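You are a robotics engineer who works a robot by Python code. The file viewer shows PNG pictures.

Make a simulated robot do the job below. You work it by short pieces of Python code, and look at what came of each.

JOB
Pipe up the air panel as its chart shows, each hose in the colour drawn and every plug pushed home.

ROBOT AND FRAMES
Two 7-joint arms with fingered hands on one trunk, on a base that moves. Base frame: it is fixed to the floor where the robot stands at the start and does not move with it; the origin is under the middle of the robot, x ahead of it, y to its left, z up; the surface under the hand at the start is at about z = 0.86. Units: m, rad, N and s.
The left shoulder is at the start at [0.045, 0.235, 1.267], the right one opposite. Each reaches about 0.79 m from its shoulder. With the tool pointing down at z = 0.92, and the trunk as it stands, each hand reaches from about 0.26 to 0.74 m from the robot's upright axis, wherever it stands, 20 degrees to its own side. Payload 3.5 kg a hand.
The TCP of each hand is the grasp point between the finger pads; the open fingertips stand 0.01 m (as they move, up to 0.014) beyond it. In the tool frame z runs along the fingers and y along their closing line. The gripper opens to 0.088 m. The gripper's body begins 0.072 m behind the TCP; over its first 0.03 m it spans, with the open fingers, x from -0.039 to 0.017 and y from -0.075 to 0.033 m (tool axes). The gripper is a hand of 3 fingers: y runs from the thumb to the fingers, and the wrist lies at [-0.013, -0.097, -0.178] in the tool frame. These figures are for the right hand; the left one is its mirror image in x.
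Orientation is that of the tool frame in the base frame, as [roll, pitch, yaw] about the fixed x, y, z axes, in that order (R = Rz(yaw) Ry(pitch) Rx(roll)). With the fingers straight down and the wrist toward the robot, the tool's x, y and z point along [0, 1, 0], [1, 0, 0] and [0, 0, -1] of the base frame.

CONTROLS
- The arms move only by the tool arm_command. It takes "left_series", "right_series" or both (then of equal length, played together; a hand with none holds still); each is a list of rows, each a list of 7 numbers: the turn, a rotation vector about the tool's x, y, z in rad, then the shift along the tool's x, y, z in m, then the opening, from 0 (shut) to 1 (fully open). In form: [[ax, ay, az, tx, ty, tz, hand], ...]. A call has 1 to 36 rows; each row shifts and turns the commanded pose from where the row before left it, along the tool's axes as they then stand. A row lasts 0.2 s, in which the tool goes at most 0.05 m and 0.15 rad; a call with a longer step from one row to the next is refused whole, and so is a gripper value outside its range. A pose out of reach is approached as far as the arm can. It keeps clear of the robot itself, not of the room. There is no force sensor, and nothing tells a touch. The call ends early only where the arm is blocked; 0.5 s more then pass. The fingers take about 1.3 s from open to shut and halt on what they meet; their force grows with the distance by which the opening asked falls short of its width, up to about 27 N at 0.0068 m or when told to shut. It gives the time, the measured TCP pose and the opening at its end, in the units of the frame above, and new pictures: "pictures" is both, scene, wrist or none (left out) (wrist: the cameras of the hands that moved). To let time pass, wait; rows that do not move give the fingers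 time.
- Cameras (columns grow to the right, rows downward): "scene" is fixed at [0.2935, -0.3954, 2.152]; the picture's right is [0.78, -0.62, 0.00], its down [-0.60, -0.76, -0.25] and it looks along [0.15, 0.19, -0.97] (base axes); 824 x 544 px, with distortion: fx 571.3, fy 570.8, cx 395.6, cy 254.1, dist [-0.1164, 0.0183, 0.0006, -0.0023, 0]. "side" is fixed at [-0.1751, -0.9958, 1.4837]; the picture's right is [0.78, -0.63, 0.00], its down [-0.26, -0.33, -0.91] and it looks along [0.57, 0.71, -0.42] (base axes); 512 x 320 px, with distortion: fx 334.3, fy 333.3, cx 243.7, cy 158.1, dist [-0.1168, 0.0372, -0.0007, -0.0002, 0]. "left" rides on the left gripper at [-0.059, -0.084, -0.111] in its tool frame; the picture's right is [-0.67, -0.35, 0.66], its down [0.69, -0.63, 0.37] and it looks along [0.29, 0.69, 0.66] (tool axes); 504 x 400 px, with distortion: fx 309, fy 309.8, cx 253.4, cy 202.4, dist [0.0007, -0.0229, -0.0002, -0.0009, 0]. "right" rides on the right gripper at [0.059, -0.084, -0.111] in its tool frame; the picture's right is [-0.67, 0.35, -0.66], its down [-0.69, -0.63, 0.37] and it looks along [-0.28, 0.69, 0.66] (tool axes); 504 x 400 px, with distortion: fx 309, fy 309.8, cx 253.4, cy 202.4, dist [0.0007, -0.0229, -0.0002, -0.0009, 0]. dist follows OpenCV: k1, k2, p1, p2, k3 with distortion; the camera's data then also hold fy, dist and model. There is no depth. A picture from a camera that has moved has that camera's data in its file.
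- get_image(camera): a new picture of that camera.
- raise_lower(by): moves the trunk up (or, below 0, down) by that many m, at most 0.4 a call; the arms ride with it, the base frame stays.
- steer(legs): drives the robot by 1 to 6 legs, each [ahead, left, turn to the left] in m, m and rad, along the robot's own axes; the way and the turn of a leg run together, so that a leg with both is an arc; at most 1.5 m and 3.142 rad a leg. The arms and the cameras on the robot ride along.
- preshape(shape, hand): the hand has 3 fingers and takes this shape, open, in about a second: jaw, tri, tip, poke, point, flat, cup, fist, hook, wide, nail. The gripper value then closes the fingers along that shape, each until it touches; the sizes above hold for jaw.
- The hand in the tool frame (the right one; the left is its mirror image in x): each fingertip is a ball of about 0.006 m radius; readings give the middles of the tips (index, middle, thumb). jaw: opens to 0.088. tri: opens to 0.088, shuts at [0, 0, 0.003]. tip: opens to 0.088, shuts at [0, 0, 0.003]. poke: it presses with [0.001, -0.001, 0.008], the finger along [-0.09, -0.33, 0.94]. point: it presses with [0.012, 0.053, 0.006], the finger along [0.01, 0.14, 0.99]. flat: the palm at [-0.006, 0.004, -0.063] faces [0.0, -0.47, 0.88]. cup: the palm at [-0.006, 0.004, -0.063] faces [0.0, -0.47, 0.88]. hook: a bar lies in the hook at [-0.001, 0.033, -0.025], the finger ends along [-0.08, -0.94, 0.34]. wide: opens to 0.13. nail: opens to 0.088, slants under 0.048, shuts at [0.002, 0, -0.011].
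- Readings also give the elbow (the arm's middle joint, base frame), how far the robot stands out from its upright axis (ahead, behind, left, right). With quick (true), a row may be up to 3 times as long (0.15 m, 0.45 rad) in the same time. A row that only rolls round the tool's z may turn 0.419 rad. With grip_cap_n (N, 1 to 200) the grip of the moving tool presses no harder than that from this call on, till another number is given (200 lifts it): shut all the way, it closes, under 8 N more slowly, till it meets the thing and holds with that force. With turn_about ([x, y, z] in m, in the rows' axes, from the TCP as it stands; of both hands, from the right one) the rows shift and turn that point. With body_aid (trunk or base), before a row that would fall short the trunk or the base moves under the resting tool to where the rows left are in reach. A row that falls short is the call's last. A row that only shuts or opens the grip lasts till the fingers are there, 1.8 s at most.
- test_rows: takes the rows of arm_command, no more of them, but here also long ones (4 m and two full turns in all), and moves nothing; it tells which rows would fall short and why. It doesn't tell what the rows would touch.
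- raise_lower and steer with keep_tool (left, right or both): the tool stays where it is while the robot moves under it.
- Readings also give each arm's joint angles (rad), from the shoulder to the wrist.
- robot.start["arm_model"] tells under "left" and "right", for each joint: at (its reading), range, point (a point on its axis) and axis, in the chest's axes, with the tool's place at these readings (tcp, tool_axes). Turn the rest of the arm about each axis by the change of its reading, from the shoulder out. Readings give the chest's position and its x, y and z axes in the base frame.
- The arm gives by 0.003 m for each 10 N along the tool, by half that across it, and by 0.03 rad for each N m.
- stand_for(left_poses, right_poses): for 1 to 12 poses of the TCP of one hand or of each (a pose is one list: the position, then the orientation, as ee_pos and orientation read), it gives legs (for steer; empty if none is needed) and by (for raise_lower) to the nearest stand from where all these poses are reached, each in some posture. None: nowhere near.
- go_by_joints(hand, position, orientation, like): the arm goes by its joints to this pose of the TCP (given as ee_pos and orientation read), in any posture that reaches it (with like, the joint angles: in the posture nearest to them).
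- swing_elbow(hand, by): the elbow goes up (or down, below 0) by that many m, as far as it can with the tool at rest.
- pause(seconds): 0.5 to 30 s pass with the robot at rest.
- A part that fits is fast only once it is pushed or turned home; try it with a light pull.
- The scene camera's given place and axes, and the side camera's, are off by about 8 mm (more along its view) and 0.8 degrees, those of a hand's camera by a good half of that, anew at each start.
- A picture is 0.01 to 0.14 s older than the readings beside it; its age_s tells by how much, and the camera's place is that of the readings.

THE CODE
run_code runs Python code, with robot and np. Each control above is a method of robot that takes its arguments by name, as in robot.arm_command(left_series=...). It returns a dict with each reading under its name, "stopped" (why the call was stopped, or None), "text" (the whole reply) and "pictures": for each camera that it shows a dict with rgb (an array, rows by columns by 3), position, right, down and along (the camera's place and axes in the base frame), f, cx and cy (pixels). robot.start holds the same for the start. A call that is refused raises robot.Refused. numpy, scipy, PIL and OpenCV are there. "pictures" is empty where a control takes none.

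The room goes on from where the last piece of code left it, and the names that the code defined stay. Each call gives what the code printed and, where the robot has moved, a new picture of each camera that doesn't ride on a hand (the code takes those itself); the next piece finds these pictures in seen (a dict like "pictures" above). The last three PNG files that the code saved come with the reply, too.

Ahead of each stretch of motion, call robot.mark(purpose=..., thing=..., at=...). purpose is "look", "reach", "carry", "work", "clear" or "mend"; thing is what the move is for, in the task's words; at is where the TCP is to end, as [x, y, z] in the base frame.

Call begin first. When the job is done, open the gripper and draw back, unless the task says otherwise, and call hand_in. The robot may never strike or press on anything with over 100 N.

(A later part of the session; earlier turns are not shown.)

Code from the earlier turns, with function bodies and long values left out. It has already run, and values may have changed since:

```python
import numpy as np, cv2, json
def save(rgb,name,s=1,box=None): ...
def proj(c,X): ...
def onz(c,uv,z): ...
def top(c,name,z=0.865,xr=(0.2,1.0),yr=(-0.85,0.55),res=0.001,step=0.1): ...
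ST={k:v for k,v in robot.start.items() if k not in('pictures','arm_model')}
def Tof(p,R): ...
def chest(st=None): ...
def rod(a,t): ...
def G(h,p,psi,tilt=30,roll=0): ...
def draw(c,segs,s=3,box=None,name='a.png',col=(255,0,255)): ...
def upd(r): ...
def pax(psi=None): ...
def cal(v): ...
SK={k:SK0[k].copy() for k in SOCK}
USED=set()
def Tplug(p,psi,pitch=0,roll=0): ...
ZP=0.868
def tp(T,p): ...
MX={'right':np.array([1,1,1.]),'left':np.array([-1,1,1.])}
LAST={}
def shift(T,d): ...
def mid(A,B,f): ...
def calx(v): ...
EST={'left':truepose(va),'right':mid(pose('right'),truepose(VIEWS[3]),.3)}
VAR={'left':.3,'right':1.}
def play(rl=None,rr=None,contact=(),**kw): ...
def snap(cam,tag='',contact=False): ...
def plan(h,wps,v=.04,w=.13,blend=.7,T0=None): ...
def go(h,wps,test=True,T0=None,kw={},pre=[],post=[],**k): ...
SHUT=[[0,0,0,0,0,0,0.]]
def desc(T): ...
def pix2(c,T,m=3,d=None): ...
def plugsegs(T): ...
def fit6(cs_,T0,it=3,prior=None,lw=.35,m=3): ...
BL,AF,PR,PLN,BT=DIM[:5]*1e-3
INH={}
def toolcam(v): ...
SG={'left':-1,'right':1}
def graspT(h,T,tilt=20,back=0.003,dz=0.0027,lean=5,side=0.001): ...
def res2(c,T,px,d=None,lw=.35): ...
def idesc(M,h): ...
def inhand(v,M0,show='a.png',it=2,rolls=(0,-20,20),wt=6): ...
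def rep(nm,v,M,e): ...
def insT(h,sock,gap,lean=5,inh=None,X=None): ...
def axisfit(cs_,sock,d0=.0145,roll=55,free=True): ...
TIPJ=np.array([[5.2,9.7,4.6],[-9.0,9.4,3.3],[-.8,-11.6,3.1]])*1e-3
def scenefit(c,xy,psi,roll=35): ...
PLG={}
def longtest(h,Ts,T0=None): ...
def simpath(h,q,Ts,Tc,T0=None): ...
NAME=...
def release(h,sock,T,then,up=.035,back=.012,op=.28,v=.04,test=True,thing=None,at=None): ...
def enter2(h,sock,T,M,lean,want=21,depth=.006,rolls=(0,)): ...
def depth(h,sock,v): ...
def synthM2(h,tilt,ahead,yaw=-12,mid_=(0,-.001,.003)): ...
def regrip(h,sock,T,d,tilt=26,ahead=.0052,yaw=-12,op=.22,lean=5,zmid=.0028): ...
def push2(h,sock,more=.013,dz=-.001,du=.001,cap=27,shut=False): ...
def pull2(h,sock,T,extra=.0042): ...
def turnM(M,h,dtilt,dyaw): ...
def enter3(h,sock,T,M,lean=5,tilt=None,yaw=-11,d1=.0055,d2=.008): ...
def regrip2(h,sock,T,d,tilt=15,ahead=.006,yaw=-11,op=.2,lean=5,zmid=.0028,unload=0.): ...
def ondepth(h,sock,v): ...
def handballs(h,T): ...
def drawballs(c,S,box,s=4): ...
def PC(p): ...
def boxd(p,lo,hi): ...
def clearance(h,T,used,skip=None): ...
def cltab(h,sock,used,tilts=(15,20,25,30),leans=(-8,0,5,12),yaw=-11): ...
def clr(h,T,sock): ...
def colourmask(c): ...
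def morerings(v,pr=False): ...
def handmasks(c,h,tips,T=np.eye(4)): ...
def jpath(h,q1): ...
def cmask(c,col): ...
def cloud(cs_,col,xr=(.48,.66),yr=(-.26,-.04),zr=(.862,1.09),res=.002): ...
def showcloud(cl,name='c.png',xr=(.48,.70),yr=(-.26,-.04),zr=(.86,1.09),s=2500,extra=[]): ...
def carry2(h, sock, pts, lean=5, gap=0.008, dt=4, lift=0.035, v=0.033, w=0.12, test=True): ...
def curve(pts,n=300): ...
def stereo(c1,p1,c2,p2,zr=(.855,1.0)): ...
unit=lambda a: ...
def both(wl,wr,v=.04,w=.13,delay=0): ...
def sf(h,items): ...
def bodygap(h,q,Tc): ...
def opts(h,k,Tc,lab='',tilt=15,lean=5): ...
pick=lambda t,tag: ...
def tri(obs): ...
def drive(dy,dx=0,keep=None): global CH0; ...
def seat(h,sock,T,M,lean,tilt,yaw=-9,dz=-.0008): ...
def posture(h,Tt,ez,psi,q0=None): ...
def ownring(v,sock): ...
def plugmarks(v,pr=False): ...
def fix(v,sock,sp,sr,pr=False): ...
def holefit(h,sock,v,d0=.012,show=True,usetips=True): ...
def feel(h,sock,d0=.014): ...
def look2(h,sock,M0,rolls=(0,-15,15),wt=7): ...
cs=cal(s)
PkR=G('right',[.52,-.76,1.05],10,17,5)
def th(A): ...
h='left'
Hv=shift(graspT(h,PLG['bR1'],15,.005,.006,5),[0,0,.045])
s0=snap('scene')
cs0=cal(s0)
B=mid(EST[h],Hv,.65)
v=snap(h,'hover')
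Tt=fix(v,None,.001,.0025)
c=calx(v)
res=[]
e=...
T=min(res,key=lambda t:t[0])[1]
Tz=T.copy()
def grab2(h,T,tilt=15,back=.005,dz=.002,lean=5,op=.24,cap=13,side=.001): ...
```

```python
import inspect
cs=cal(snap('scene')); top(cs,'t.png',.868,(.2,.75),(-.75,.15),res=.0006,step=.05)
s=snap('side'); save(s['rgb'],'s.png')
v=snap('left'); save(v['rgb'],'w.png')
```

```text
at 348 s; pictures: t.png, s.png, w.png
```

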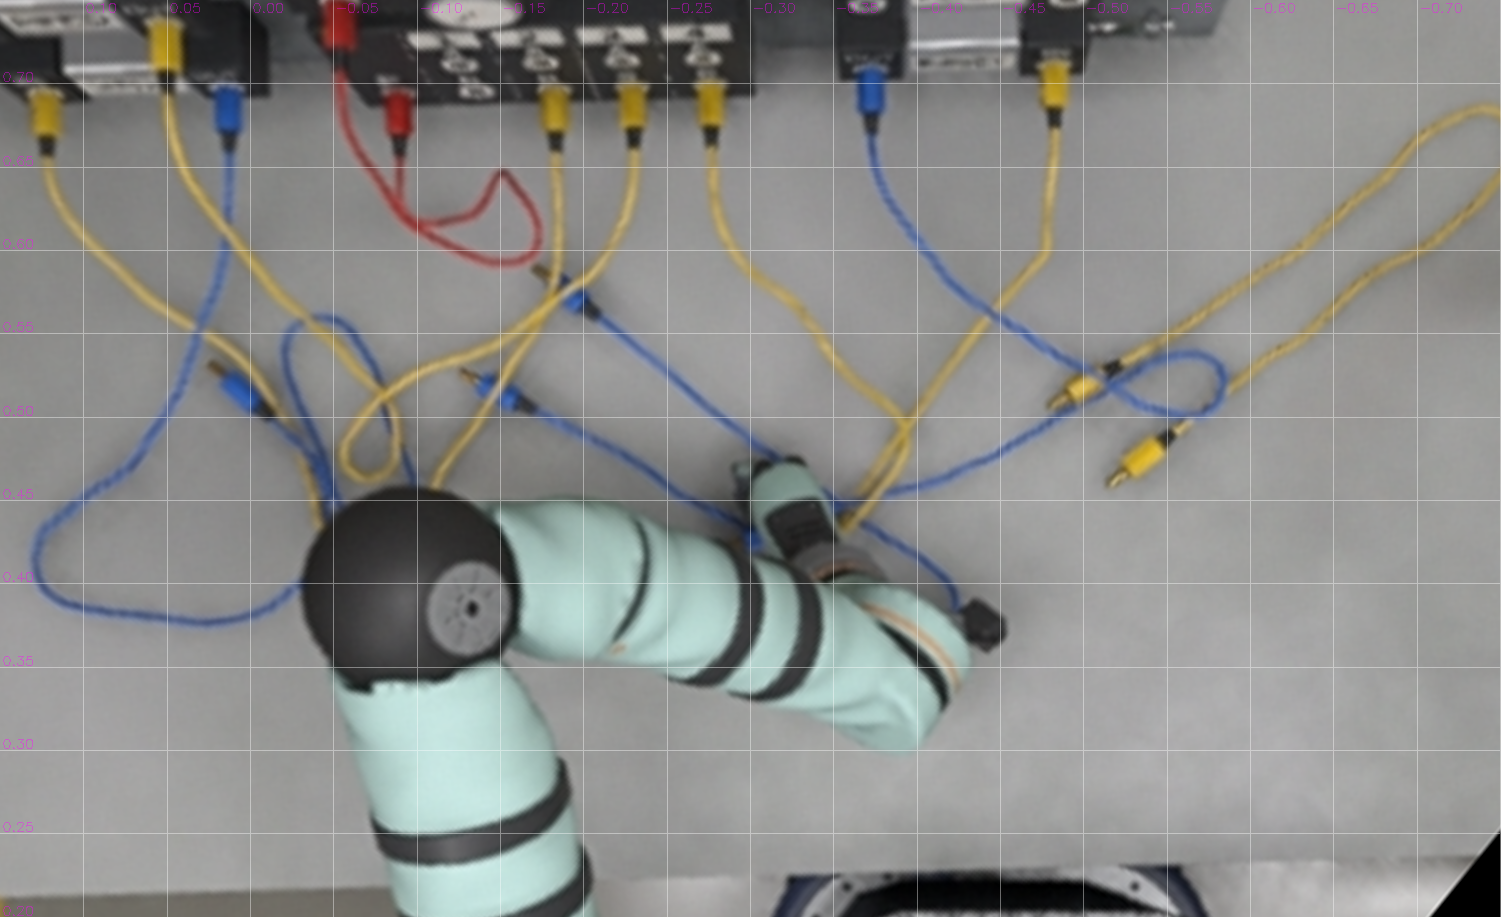

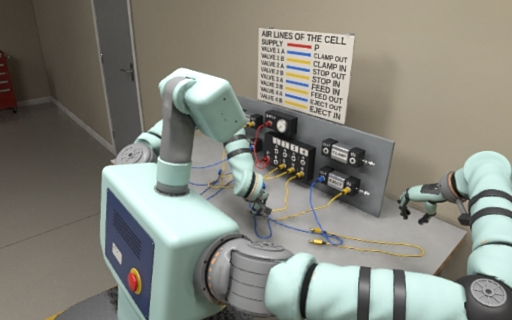

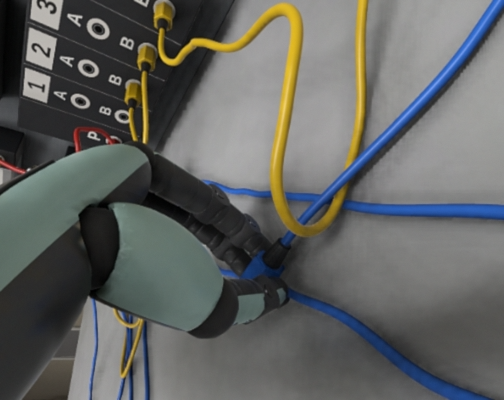

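```python
h='left'; sock='4A'
print(idesc(INH[h],h), EST[h][:3,3])
pts=[(.15,np.array([.44,-.275,.935]),.8),(.5,np.array([.49,-.24,.975]),1),(.85,lambda p:p+[-.085,.018,.012],1),(1,lambda p:p+[-.03,0,.003],.7)]
for lean in(0,3,5):
  for dt in (4,6):
    try: Mx=carry2(h,sock,pts,lean=lean,dt=dt,lift=.025,test='show'); print(lean,dt,'ok',clr(h,insT(h,sock,-.0055,lean,Mx),sock), '| final', clr(h,insT(h,sock,-.015,lean,turnM(Mx,h,27-13.4-dt,-9)),sock))
    except Exception as e: print(lean,dt,e)
```

```text
c(mm) [ 5.4 -2.4  2.6] tilt 13.4 yaw -0.9 tip(mm) [32.  -2.8  9. ] [ 0.4332 -0.3139  0.8733]
clear: [['plugs', '141'], ['plugs', '88'], ['plugs', '45'], ['gauge', '28']]
0 4 ok gauge 16 valves 16 supply 22 | final valves 12 gauge 14 supply 23
clear: [['plugs', '141'], ['plugs', '88'], ['plugs', '46'], ['valves', '30']]
0 6 ok valves 17 gauge 20 supply 26 | final valves 12 gauge 14 supply 23
clear: [['plugs', '141'], ['plugs', '88'], ['plugs', '46'], ['gauge', '25']]
3 4 ok gauge 12 valves 16 supply 21 | final gauge 12 valves 12 supply 22
clear: [['plugs', '141'], ['plugs', '89'], ['plugs', '46'], ['gauge', '29']]
3 6 ok gauge 17 valves 17 supply 25 | final gauge 12 valves 12 supply 22
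clear: [['plugs', '141'], ['plugs', '89'], ['plugs', '46'], ['gauge', '24']]
5 4 ok gauge 11 valves 16 supply 21 | final gauge 11 valves 12 supply 21
clear: [['plugs', '141'], ['plugs', '89'], ['plugs', '46'], ['gauge', '28']]
5 6 ok gauge 15 valves 17 supply 25 | final gauge 11 valves 12 supply 21
at 348 s; pictures: scene, side
```

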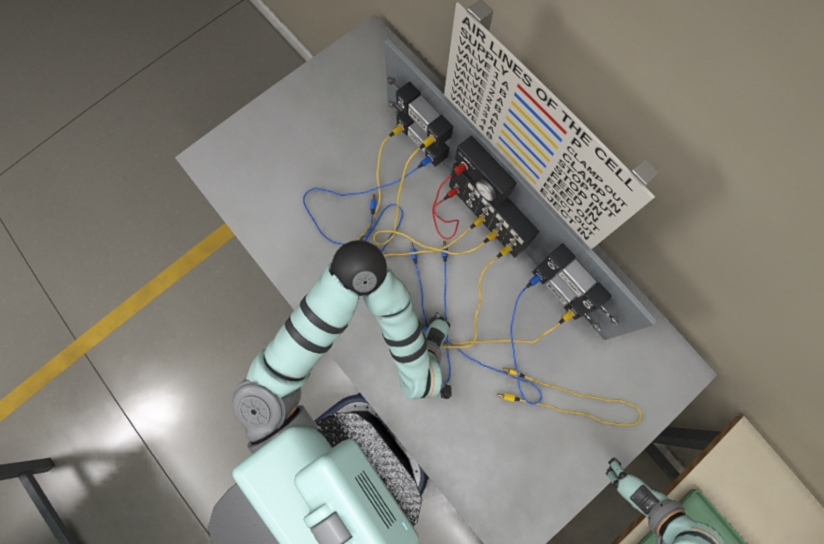

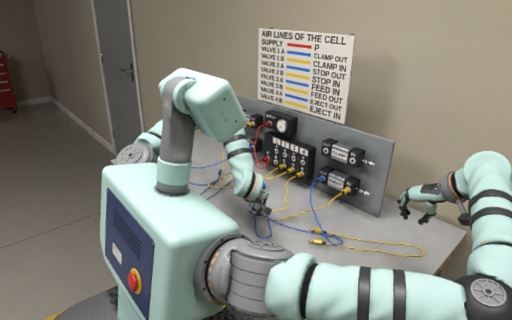

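```python
Mx=carry2(h,sock,pts,lean=3,dt=4,lift=.025)
v,T,M=look2(h,sock,INH[h])
```

```text
clear: [['plugs', '141'], ['plugs', '88'], ['plugs', '46'], ['gauge', '25']]
left at [ 0.6407 -0.2843  0.9719] err mm [-0.24  0.76  1.56] mrad [-4.5 -0.6  3.1] open 0.0086 
  q [1.726, 1.129, -1.421, 1.304, 2.606, -1.117, -0.998] elbow [0.333, -0.0544, 1.1513] chest [0.0382, -0.4714, 1.0911]
loc left ['CI', '4A', '4B'] tcp shift mm [-0.26  1.06 -0.48] rot [0.2 0.6 0.2] max px 0.68
in hand c(mm) [ 5.1 -2.4  2.5] tilt 12.2 yaw -1.9 tip(mm) [31.8 -3.3  8.3] e 0.68 tips [[-9.7, -10.9, -2.5], [3.7, -11.5, 0.9], [-4.3, 10.1, -1.5]] c [ 0.6462 -0.2818  0.9702] yaw 3.0 pitch 5.2 roll 56.5 
4A: tip depth -9.1 right -2.7 up 3.2 mm | axis right -1.4 up 5.1 deg
at 354 s; pictures: scene, side, a.png, w.png
```

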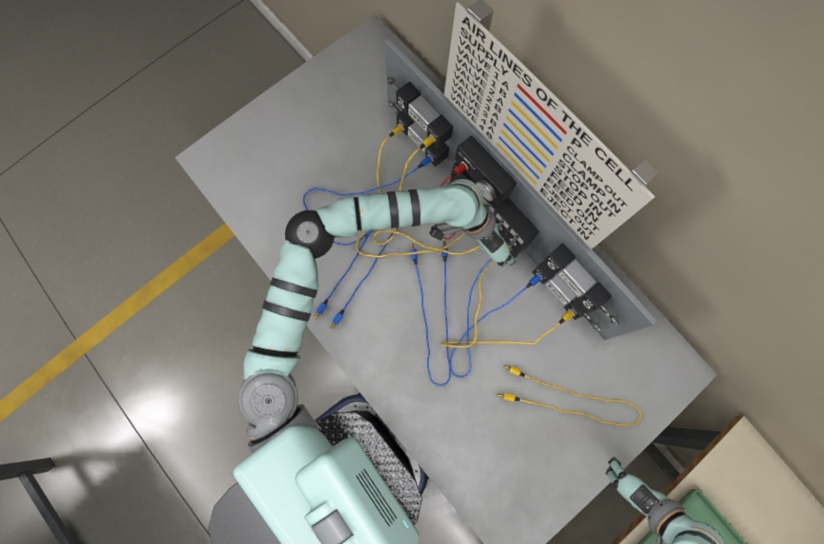

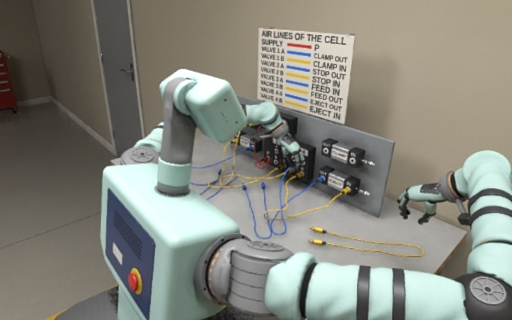

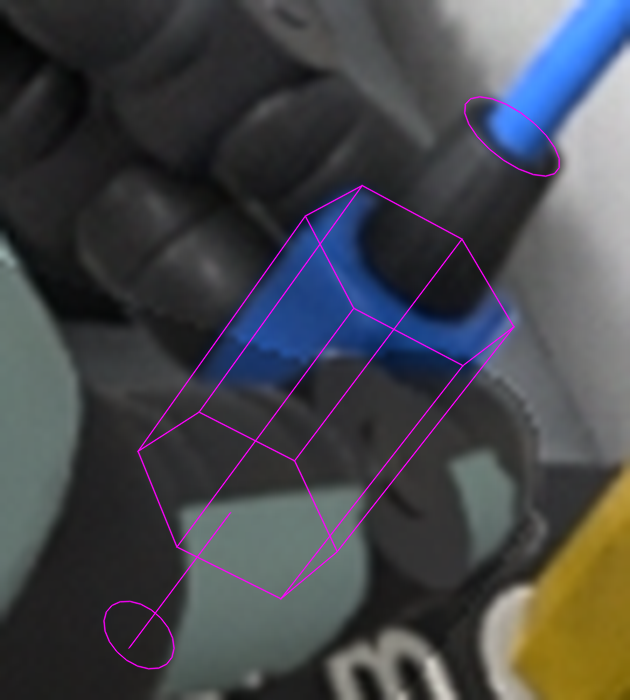

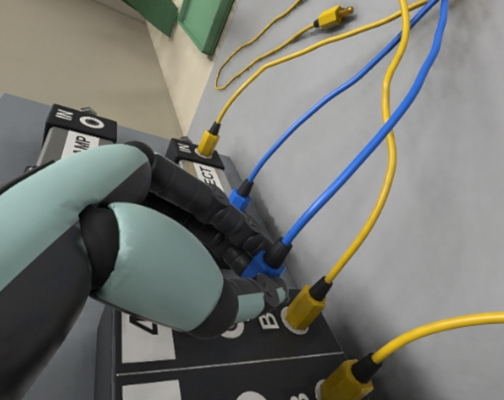

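```python
def tiptilt(M,h,d):
    # same tip place, axis d degrees more nose-down in the tool frame
    R=rod(np.array([0,1.,0]),np.radians(d)*SG[h]); p=tp(M,[BL/2+PLN,0,0]); return Tof(p-R@p,R)@M
for d_ in (0,2,3):
    Mt=tiptilt(M,h,d_); print(d_,idesc(Mt,h),'|',clr(h,insT(h,sock,-.0055,1,Mt),sock),'|',clr(h,insT(h,sock,-.015,1,turnM(Mt,h,25-12.2-d_,-7)),sock))
Mt=tiptilt(M,h,2)
v,T,M,d=seat(h,sock,T,Mt,1,25)
```

```text
0 c(mm) [ 5.1 -2.4  2.5] tilt 12.2 yaw -1.9 tip(mm) [31.8 -3.3  8.3] | gauge 2 supply 8 valves 14 | gauge 11 valves 12 supply 20
2 c(mm) [ 5.3 -2.4  1.6] tilt 14.2 yaw -1.9 tip(mm) [31.8 -3.3  8.3] | gauge 5 supply 12 valves 15 | gauge 10 valves 12 supply 20
3 c(mm) [ 5.4 -2.4  1.1] tilt 15.2 yaw -1.9 tip(mm) [31.8 -3.3  8.3] | gauge 7 supply 15 valves 15 | gauge 10 valves 12 supply 20
aim c(mm) [ 5.5 -3.   2.6] tilt 25.0 yaw -9.0 tip(mm) [30.  -7.2 14. ]
loc left ['4A', '3B', '4B'] tcp shift mm [-0.36  0.38  0.21] rot [-1.5  1.4  0.8] max px 0.66
hand vs command: depth -0.6 right 0.1 up -0.8 mm [0.6 0.5 2.5]
4A in bore: depth 5.9 axis right -0.5 up 6.1 deg | centre right 0.4 up -2.4 mm | e 0.73
c(mm) [ 3.6 -2.4  3.5] tilt 18.8 yaw -9.2 tip(mm) [29.2 -6.8 12.2] | tips (along,right,up) [[-9.7, 9.3, -2.8], [3.9, 11.0, 3.3], [-3.4, -11.5, -3.1]] TCP to face 26.4
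loc left ['CI', '3A', '3B', '4B', 'EI'] tcp shift mm [-0.47  1.32  0.62] rot [ 2.4  2.4 -0.1] max px 0.97
hand vs command: depth -5.0 right 0.7 up 2.6 mm [ 2.1  2.7 -1.6]
4A in bore: depth 12.7 axis right -1.8 up 2.6 deg | centre right 0.7 up -0.5 mm | e 0.65
c(mm) [ 0.2 -1.2  2.7] tilt 22.2 yaw -10.8 tip(mm) [25.1 -6.4 12.9] | tips (along,right,up) [[-5.7, 9.3, -3.2], [6.9, 10.1, 4.2], [-3.9, -10.3, -1.1]] TCP to face 16.1
4A depth on axis 11.61
CHECK: not home
at 358 s; pictures: scene, side, a.png, w.png
```

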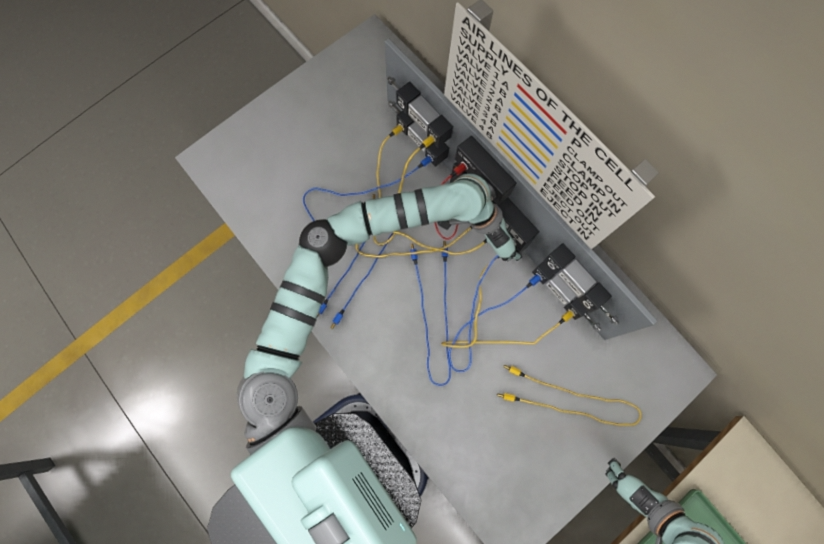

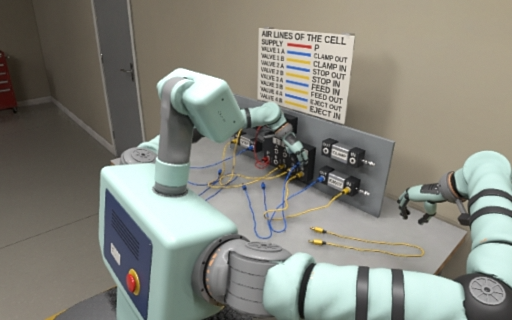

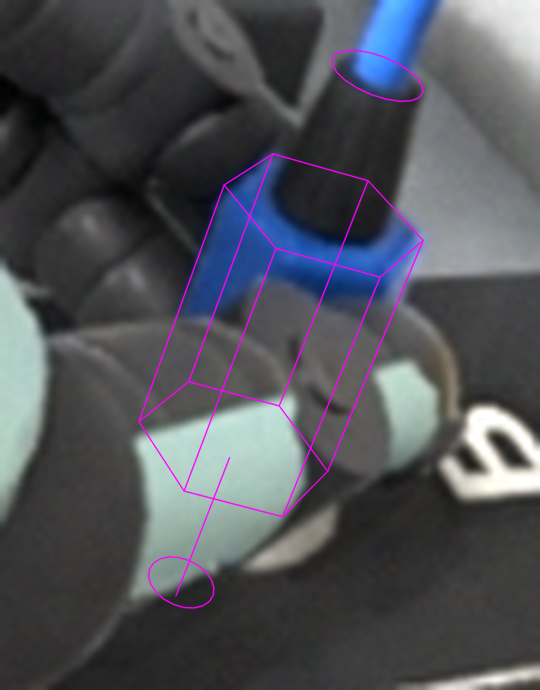

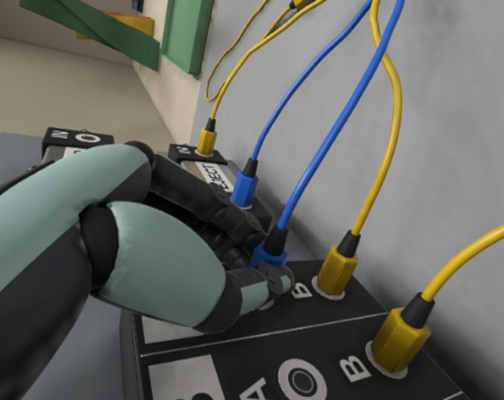

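```python
print(BL,PLN)
v,T,M,d=regrip2(h,sock,T,.012,tilt=24,ahead=.006,yaw=-10,lean=1,unload=.002)
print(clr(h,T,sock)); save(v['rgb'],'w.png')
```

```text
0.02491292389776238 0.014880481285873146
loc left ['3B', '4B'] tcp shift mm [-0.22  1.41 -0.42] rot [0.9 0.4 0.9] max px 0.35
hand vs command: depth 0.1 right 0.6 up -0.9 mm [-1.3 -1.8  0.4]
4A in bore: depth 13.3 axis right -2.7 up 3.8 deg | centre right 1.2 up -1.1 mm | e 0.72
c(mm) [ 6.5 -1.7  6. ] tilt 20.2 yaw -12.6 tip(mm) [31.6 -7.6 15.2] | tips (along,right,up) [[-14.7, 14.5, -2.6], [-1.5, 17.2, 3.8], [-4.5, -15.3, -0.2]] TCP to face 22.6
wanted c(mm) [ 5.4 -2.   5.2] tilt 24.0 yaw -10.0 tip(mm) [30.  -6.8 16.2]
gauge 11 valves 15 supply 20
at 361 s; pictures: scene, side, a.png, w.png
```

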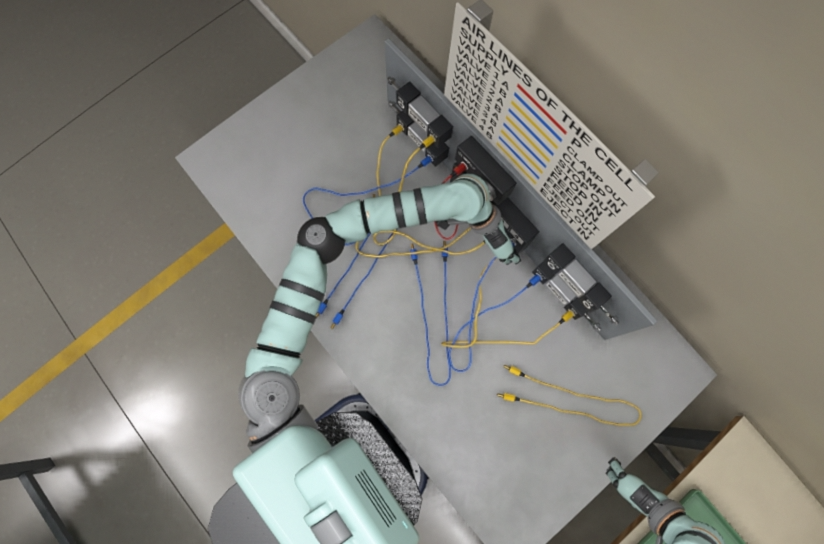

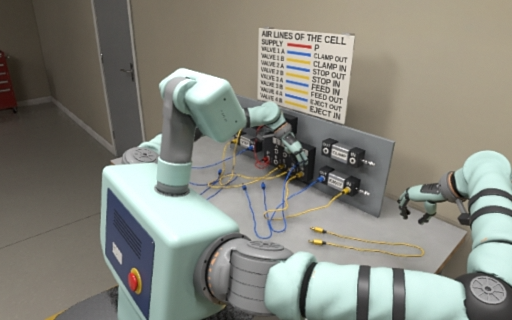

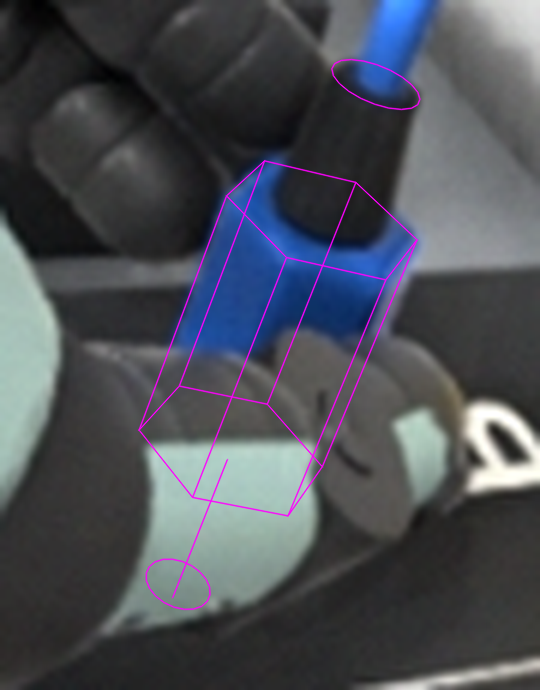

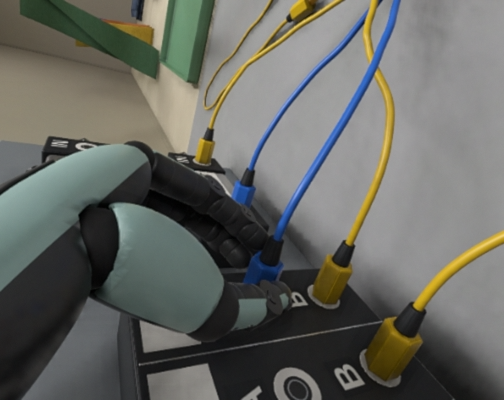

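```python
d0=ondepth(h,sock,v)
v,T,M,d=push2(h,sock,more=.0105,dz=-.0003,du=.0005,shut=True); dd=ondepth(h,sock,v); save(v['rgb'],'w.png')
```

```text
4A depth on axis 11.46
loc left ['3A', '3B', '4B'] tcp shift mm [-1.49  0.9   0.68] rot [ 0.2  2.2 -0.3] max px 0.84
hand vs command: depth -9.1 right 0.4 up 1.8 mm [ -1.2   2.4 -11.8]
4A in bore: depth 13.3 axis right -2.5 up -1.7 deg | centre right 0.7 up 1.4 mm | e 0.71
c(mm) [ 5.5 -1.4  5.3] tilt 25.6 yaw -13.2 tip(mm) [29.5 -7.6 16.8] | tips (along,right,up) [[-12.6, 8.3, -0.7], [0.2, 9.9, 3.5], [-5.3, -9.8, -0.3]] TCP to face 21.3
4A depth on axis 10.92
at 363 s; pictures: scene, side, a.png, w.png
```

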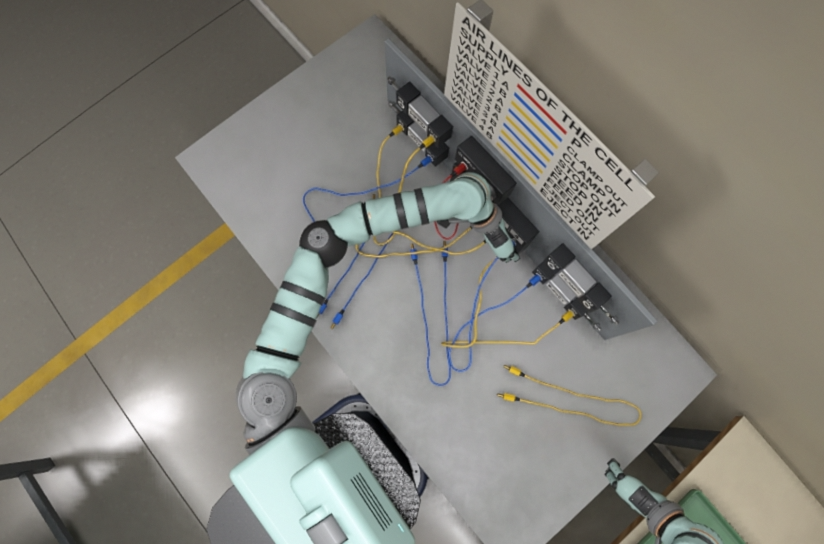

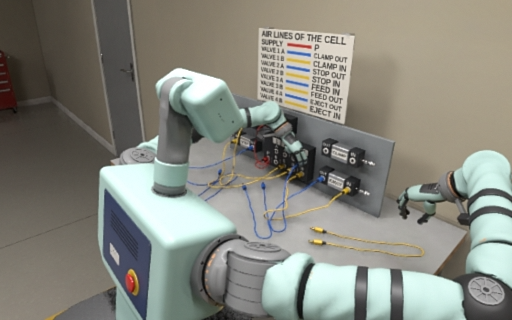

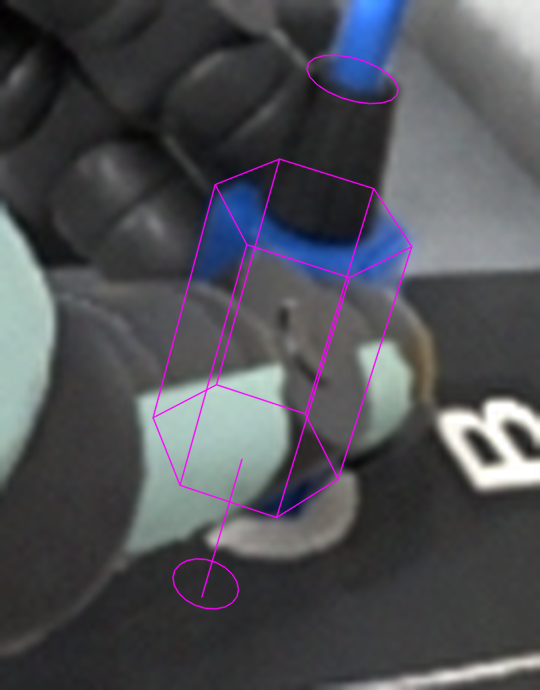

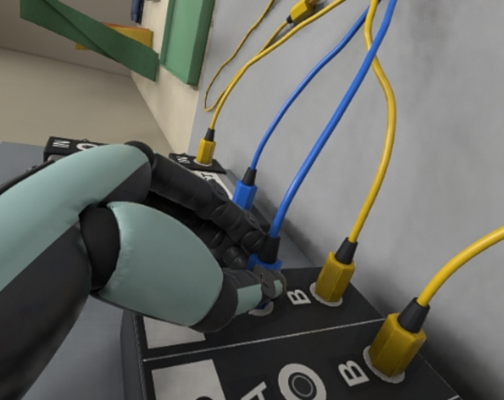

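```python
print(LAST['r']['text'][:1500])
sc=snap('scene')['rgb']; sd_=snap('side')['rgb']
save(cv2.resize(sc[130:290,420:580],None,fx=6,fy=6,interpolation=cv2.INTER_CUBIC),'s1.png')
save(cv2.resize(sd_[90:200,230:350],None,fx=8,fy=8,interpolation=cv2.INTER_CUBIC),'s2.png')
save(cv2.resize(v['rgb'][220:400,220:440],None,fx=6,fy=6,interpolation=cv2.INTER_CUBIC),'s3.png')
```

```text
time: 363.2
left_ee_pos: [0.6626, -0.2834, 0.9719]
left_orientation: [3.122, -0.422, -0.15]
left_opening: 0.0071
left_shape: jaw
left_fingertips: [[-0.0048, 0.0091, 0.0017], [0.0087, 0.0084, 0.0031], [-0.001, -0.01, 0.0025]]
left_joint angles: [1.58, 1.0, -1.129, 1.121, 2.512, -1.332, -1.138]
left_elbow: [0.3484, -0.0702, 1.1135]
right_ee_pos: [0.5186, -0.7602, 1.0516]
right_orientation: [3.047, 0.298, -2.992]
right_opening: 0.022
right_shape: jaw
right_fingertips: [[0.0054, 0.0156, 0.0031], [-0.0091, 0.0162, 0.0027], [0.0, -0.0177, 0.0022]]
right_joint angles: [1.396, 1.503, -0.86, 1.566, 2.838, -1.616, -0.913]
right_elbow: [0.2378, -0.968, 1.1453]
left joints allow a turn about the tool's z of: [0.873, -0.698]
trunk travel left (down, up): [-0.173, 0.282]
robot x, y, heading: [-0.0005, -0.4736, -0.007]
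stands out: [0.679, 0.232, 0.46, 0.56]
chest position: [0.0319, -0.4707, 1.0933]
chest axes: [[0.9784, 0.0003, -0.2068], [-0.0002, 1.0, 0.0002], [0.2068, -0.0002, 0.9784]]
at 363 s; pictures: s1.png, s2.png, s3.png
```

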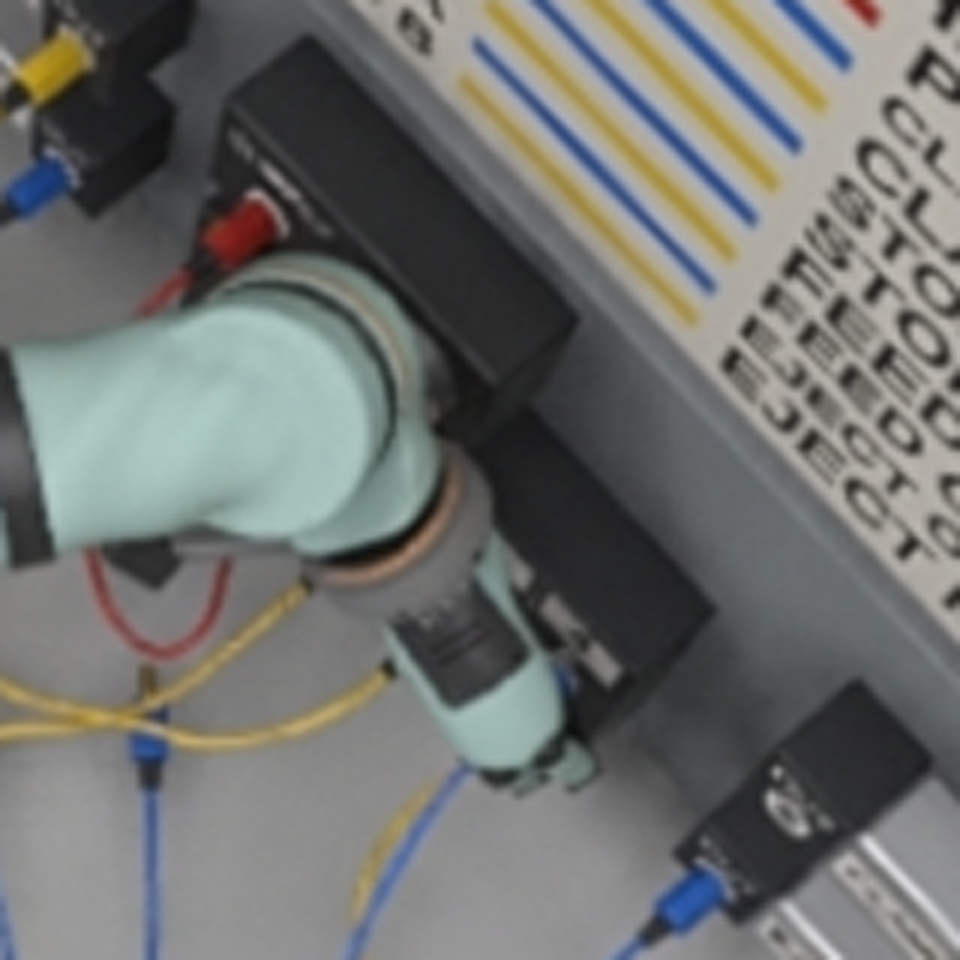

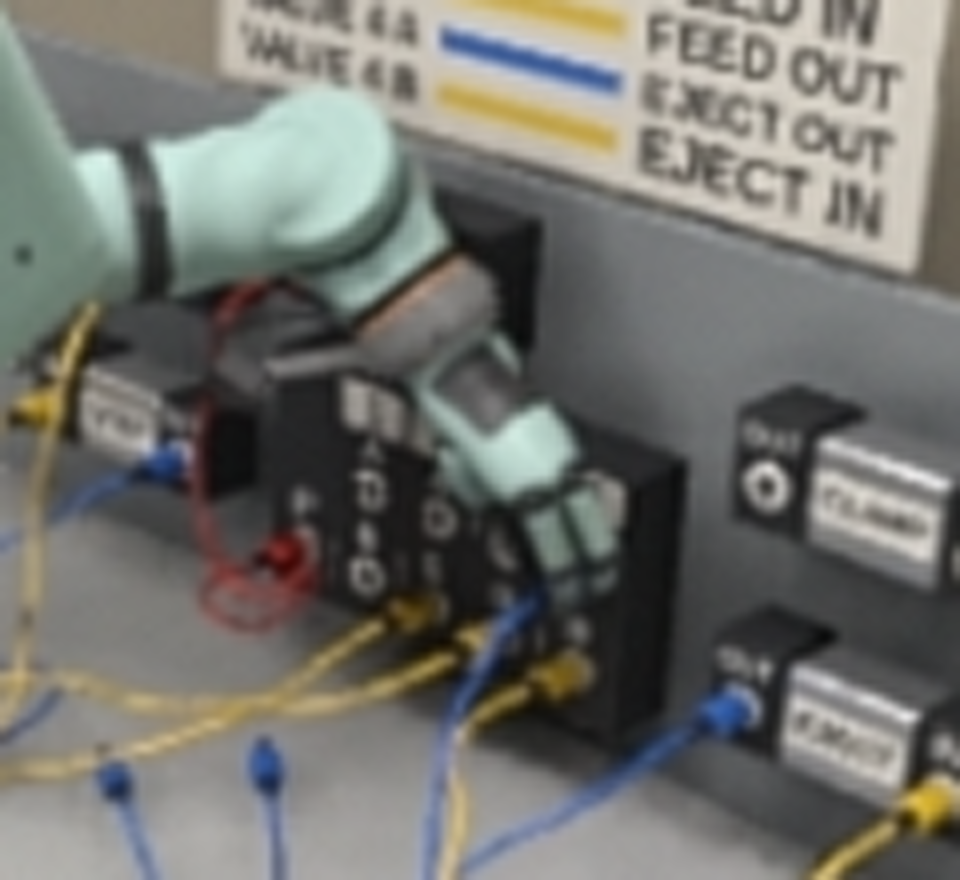

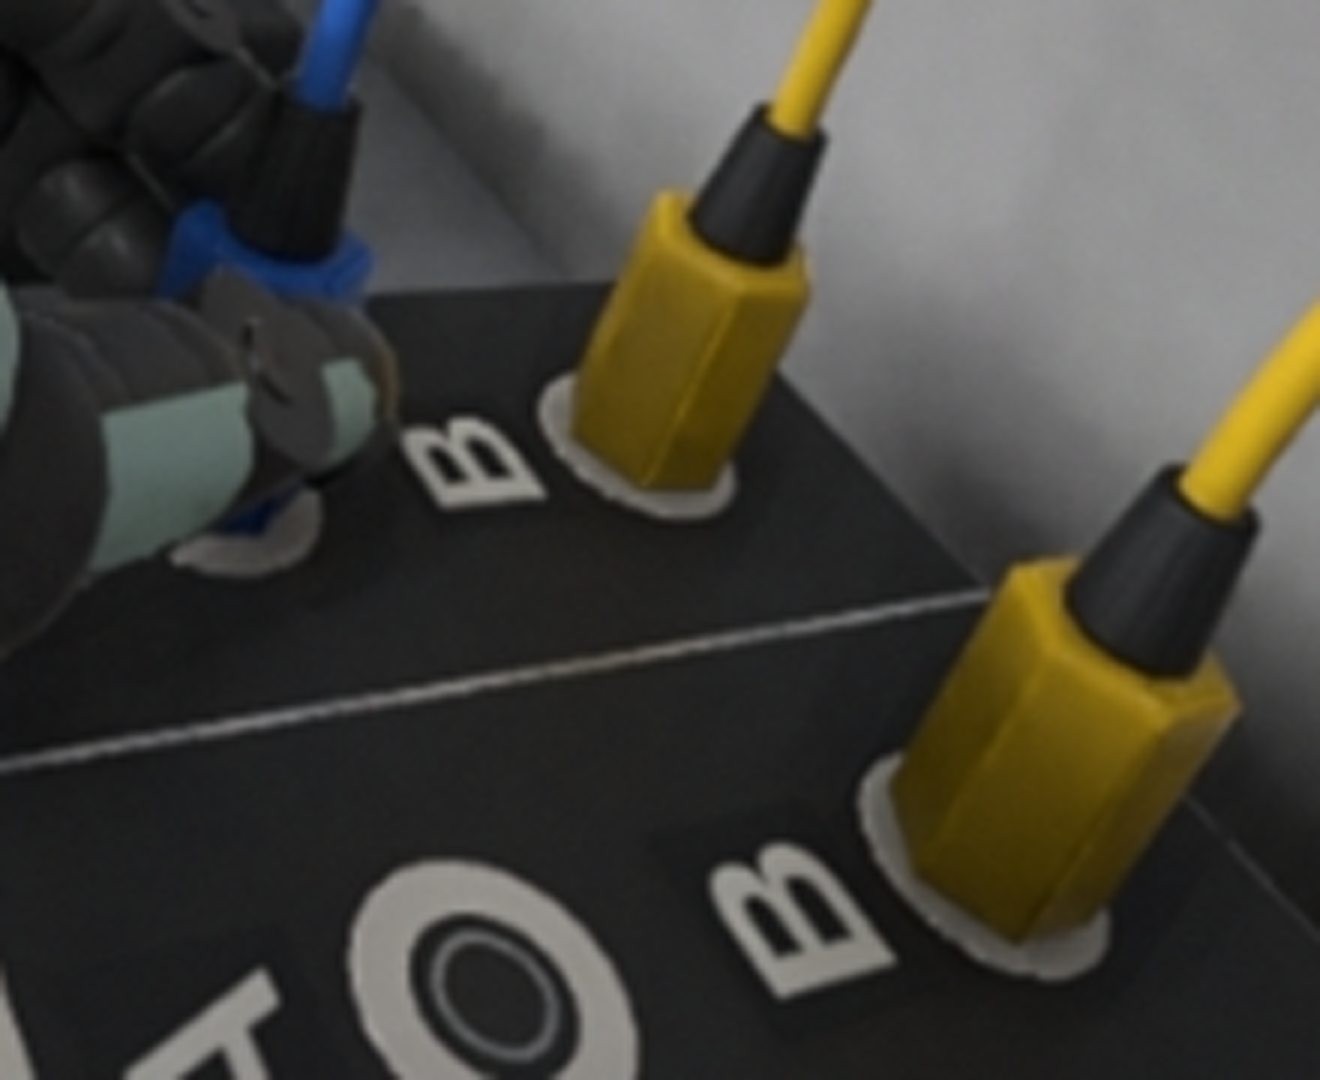

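```python
n,u,w=pax()
for k in('4B','3B','4A'): ondepth(h,k,v)
cc=calx(v); cc['occ'],cc['nolum']=handmasks(toolcam(v),h,v['tipsread'])
Tq,dq=holefit(h,sock,v,.013,show=False)
print([ (k,np.round(PC(SK[k])*1e3,1)) for k in ('1A','2A','3A','4A','1B','2B','3B','4B')])
print(v['rings'])
```

```text
4B depth on axis 14.50
3B depth on axis 14.77
4A depth on axis 10.92
4A in bore: depth 13.7 axis right -3.3 up -1.2 deg | centre right 1.0 up 1.2 mm | e 0.72
[('1A', array([ 0. , 44.9, 45.9])), ('2A', array([-0. , 89.8, 45.9])), ('3A', array([ -0.1, 134.8,  45.9])), ('4A', array([ -0.1, 179.7,  45.9])), ('1B', array([-0. , 44.9, -0. ])), ('2B', array([-0. , 89.8, -0. ])), ('3B', array([ -0. , 134.7,   0. ])), ('4B', array([ -0.1, 179.7,   0. ]))]
{'3A': array([301.9037, 385.6237]), '3B': array([381.9046, 364.2063]), '4B': array([325.3127, 294.4142])}
at 363 s; pictures: none, as the robot has not moved
```

```python
ims=[]
cc=calx(v); cc['occ'],cc['nolum']=handmasks(toolcam(v),h,v['tipsread'])
d_,Ta,e_=axisfit([cc],sock,roll=0); Th=shift(Ta,n*(14.6-d_)*1e-3)
ring=[SK[sock]+.0105*(np.cos(np.linspace(0,6.29,50))[:,None]*u+np.sin(np.linspace(0,6.29,50))[:,None]*w)]
c2=dict(cc); c2['rgb']=np.clip(cc['rgb']*2.,0,255)
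for Tx in(Ta,Th,Tq): ims.append(draw(c2,plugsegs(Tx)+ring,7,(232,225,302,330),None))
save(np.hstack(ims),'a.png')
```

```text
at 363 s; pictures: a.png
```

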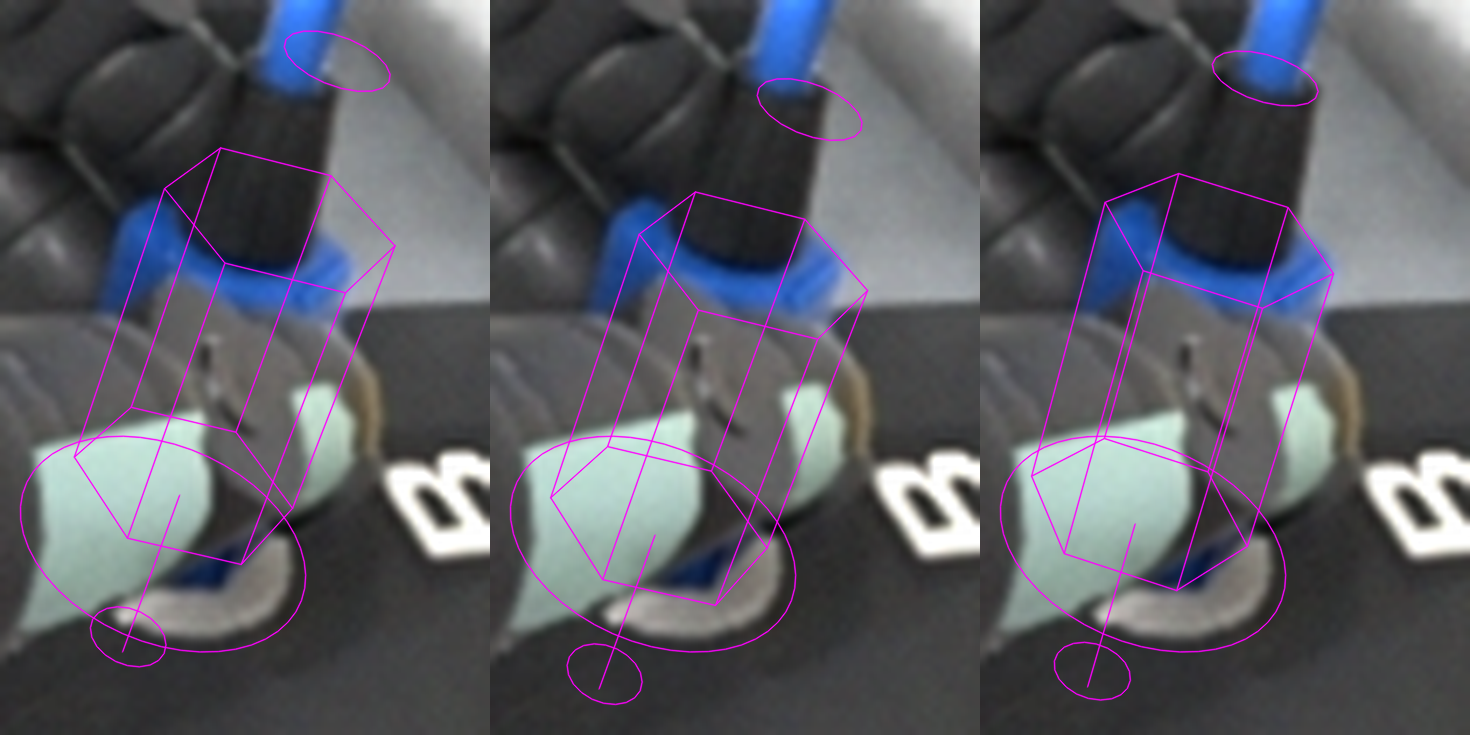

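```python
robot.mark(purpose='work',thing=LAST['thing']+' into '+NAME[sock],at=list(T[:3,3]+n*.001))
dl=-w*.0022-u*.0006
rows,_=plan(h,[(shift(EST[h],dl),0)],v=.002,w=.03,blend=.3)
play(rl=rows,contact=(h,),grip_cap_n=27); LAST['comp']=LAST['comp']+dl
v,T,M,d=feel(h,sock); dd=ondepth(h,sock,v)
def zoomfit(h,sock,v,name='a.png'):
    cc=calx(v); cc['occ'],cc['nolum']=handmasks(toolcam(v),h,v['tipsread']); n,u,w=pax()
    d_,Ta,e_=axisfit([cc],sock,roll=0); Th=shift(Ta,n*(14.6-d_)*1e-3); Tq,dq=holefit(h,sock,v,.013,show=False)
    a=np.linspace(0,6.29,50)[:,None]; ring=[SK[sock]+.0096*(np.cos(a)*u+np.sin(a)*w)]
    c2=dict(cc); c2['rgb']=np.clip(cc['rgb']*1.8,0,255); uu=proj(cc,Th[:3,3])[0].astype(int); box=(uu[0]-35,uu[1]-58,uu[0]+35,uu[1]+47)
    save(np.hstack([draw(c2,s_,7,box,None) for s_ in([],plugsegs(Th)+ring,plugsegs(Tq)+ring)]),name)
zoomfit(h,sock,v)
```

```text
loc left ['3A', '3B', '4B'] tcp shift mm [-1.44  0.9   0.74] rot [ 0.1  2.1 -0.3] max px 0.83
hand vs command: depth -8.9 right 1.2 up 3.8 mm [ -1.7   1.4 -12. ]
4A in bore: depth 13.4 axis right -2.9 up -1.4 deg | centre right 0.8 up 1.3 mm | e 0.71
c(mm) [ 5.3 -1.4  5.2] tilt 25.3 yaw -13.6 tip(mm) [29.3 -7.8 16.5] | tips (along,right,up) [[-12.1, 9.5, -1.7], [0.4, 9.4, 4.3], [-5.1, -9.7, -0.3]] TCP to face 21.0
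4A depth on axis 12.72
4A in bore: depth 13.7 axis right -3.4 up -1.0 deg | centre right 1.0 up 1.1 mm | e 0.71
at 364 s; pictures: scene, side, a.png
```

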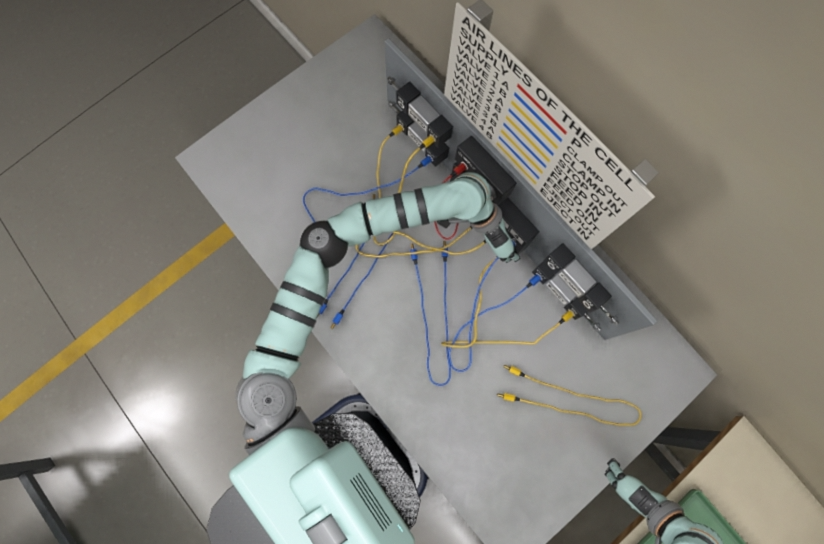

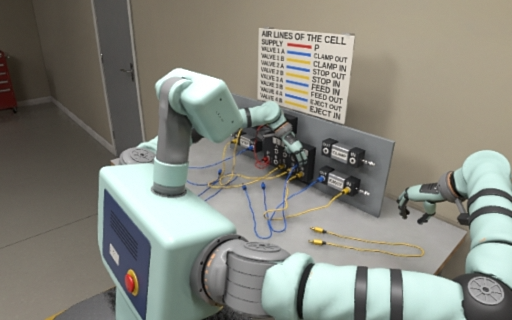

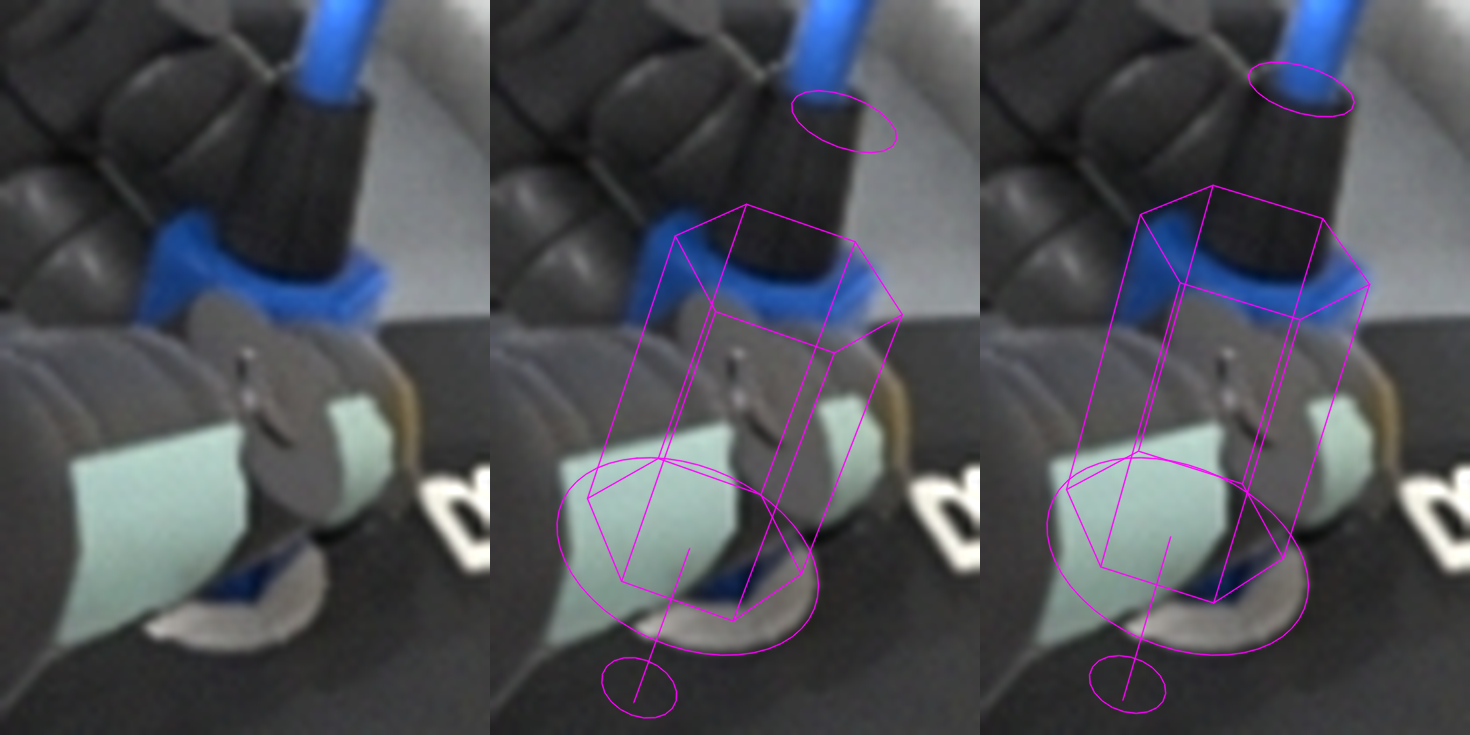

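```python
vr=snap('right'); save(cv2.resize(vr['rgb'],None,fx=2.5,fy=2.5,interpolation=cv2.INTER_CUBIC),'r.png')
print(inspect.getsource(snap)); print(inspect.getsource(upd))
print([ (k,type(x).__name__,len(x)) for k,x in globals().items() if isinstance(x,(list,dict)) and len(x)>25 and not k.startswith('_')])
```

```text
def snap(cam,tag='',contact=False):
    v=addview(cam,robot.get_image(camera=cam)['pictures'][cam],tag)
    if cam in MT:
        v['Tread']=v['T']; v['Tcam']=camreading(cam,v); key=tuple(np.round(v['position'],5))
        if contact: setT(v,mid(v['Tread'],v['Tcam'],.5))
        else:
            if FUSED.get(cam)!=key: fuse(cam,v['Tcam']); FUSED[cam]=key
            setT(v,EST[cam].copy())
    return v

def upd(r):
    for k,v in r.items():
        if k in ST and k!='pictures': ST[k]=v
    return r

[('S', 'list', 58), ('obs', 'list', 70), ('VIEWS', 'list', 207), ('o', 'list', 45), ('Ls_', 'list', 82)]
at 364 s; pictures: r.png
```

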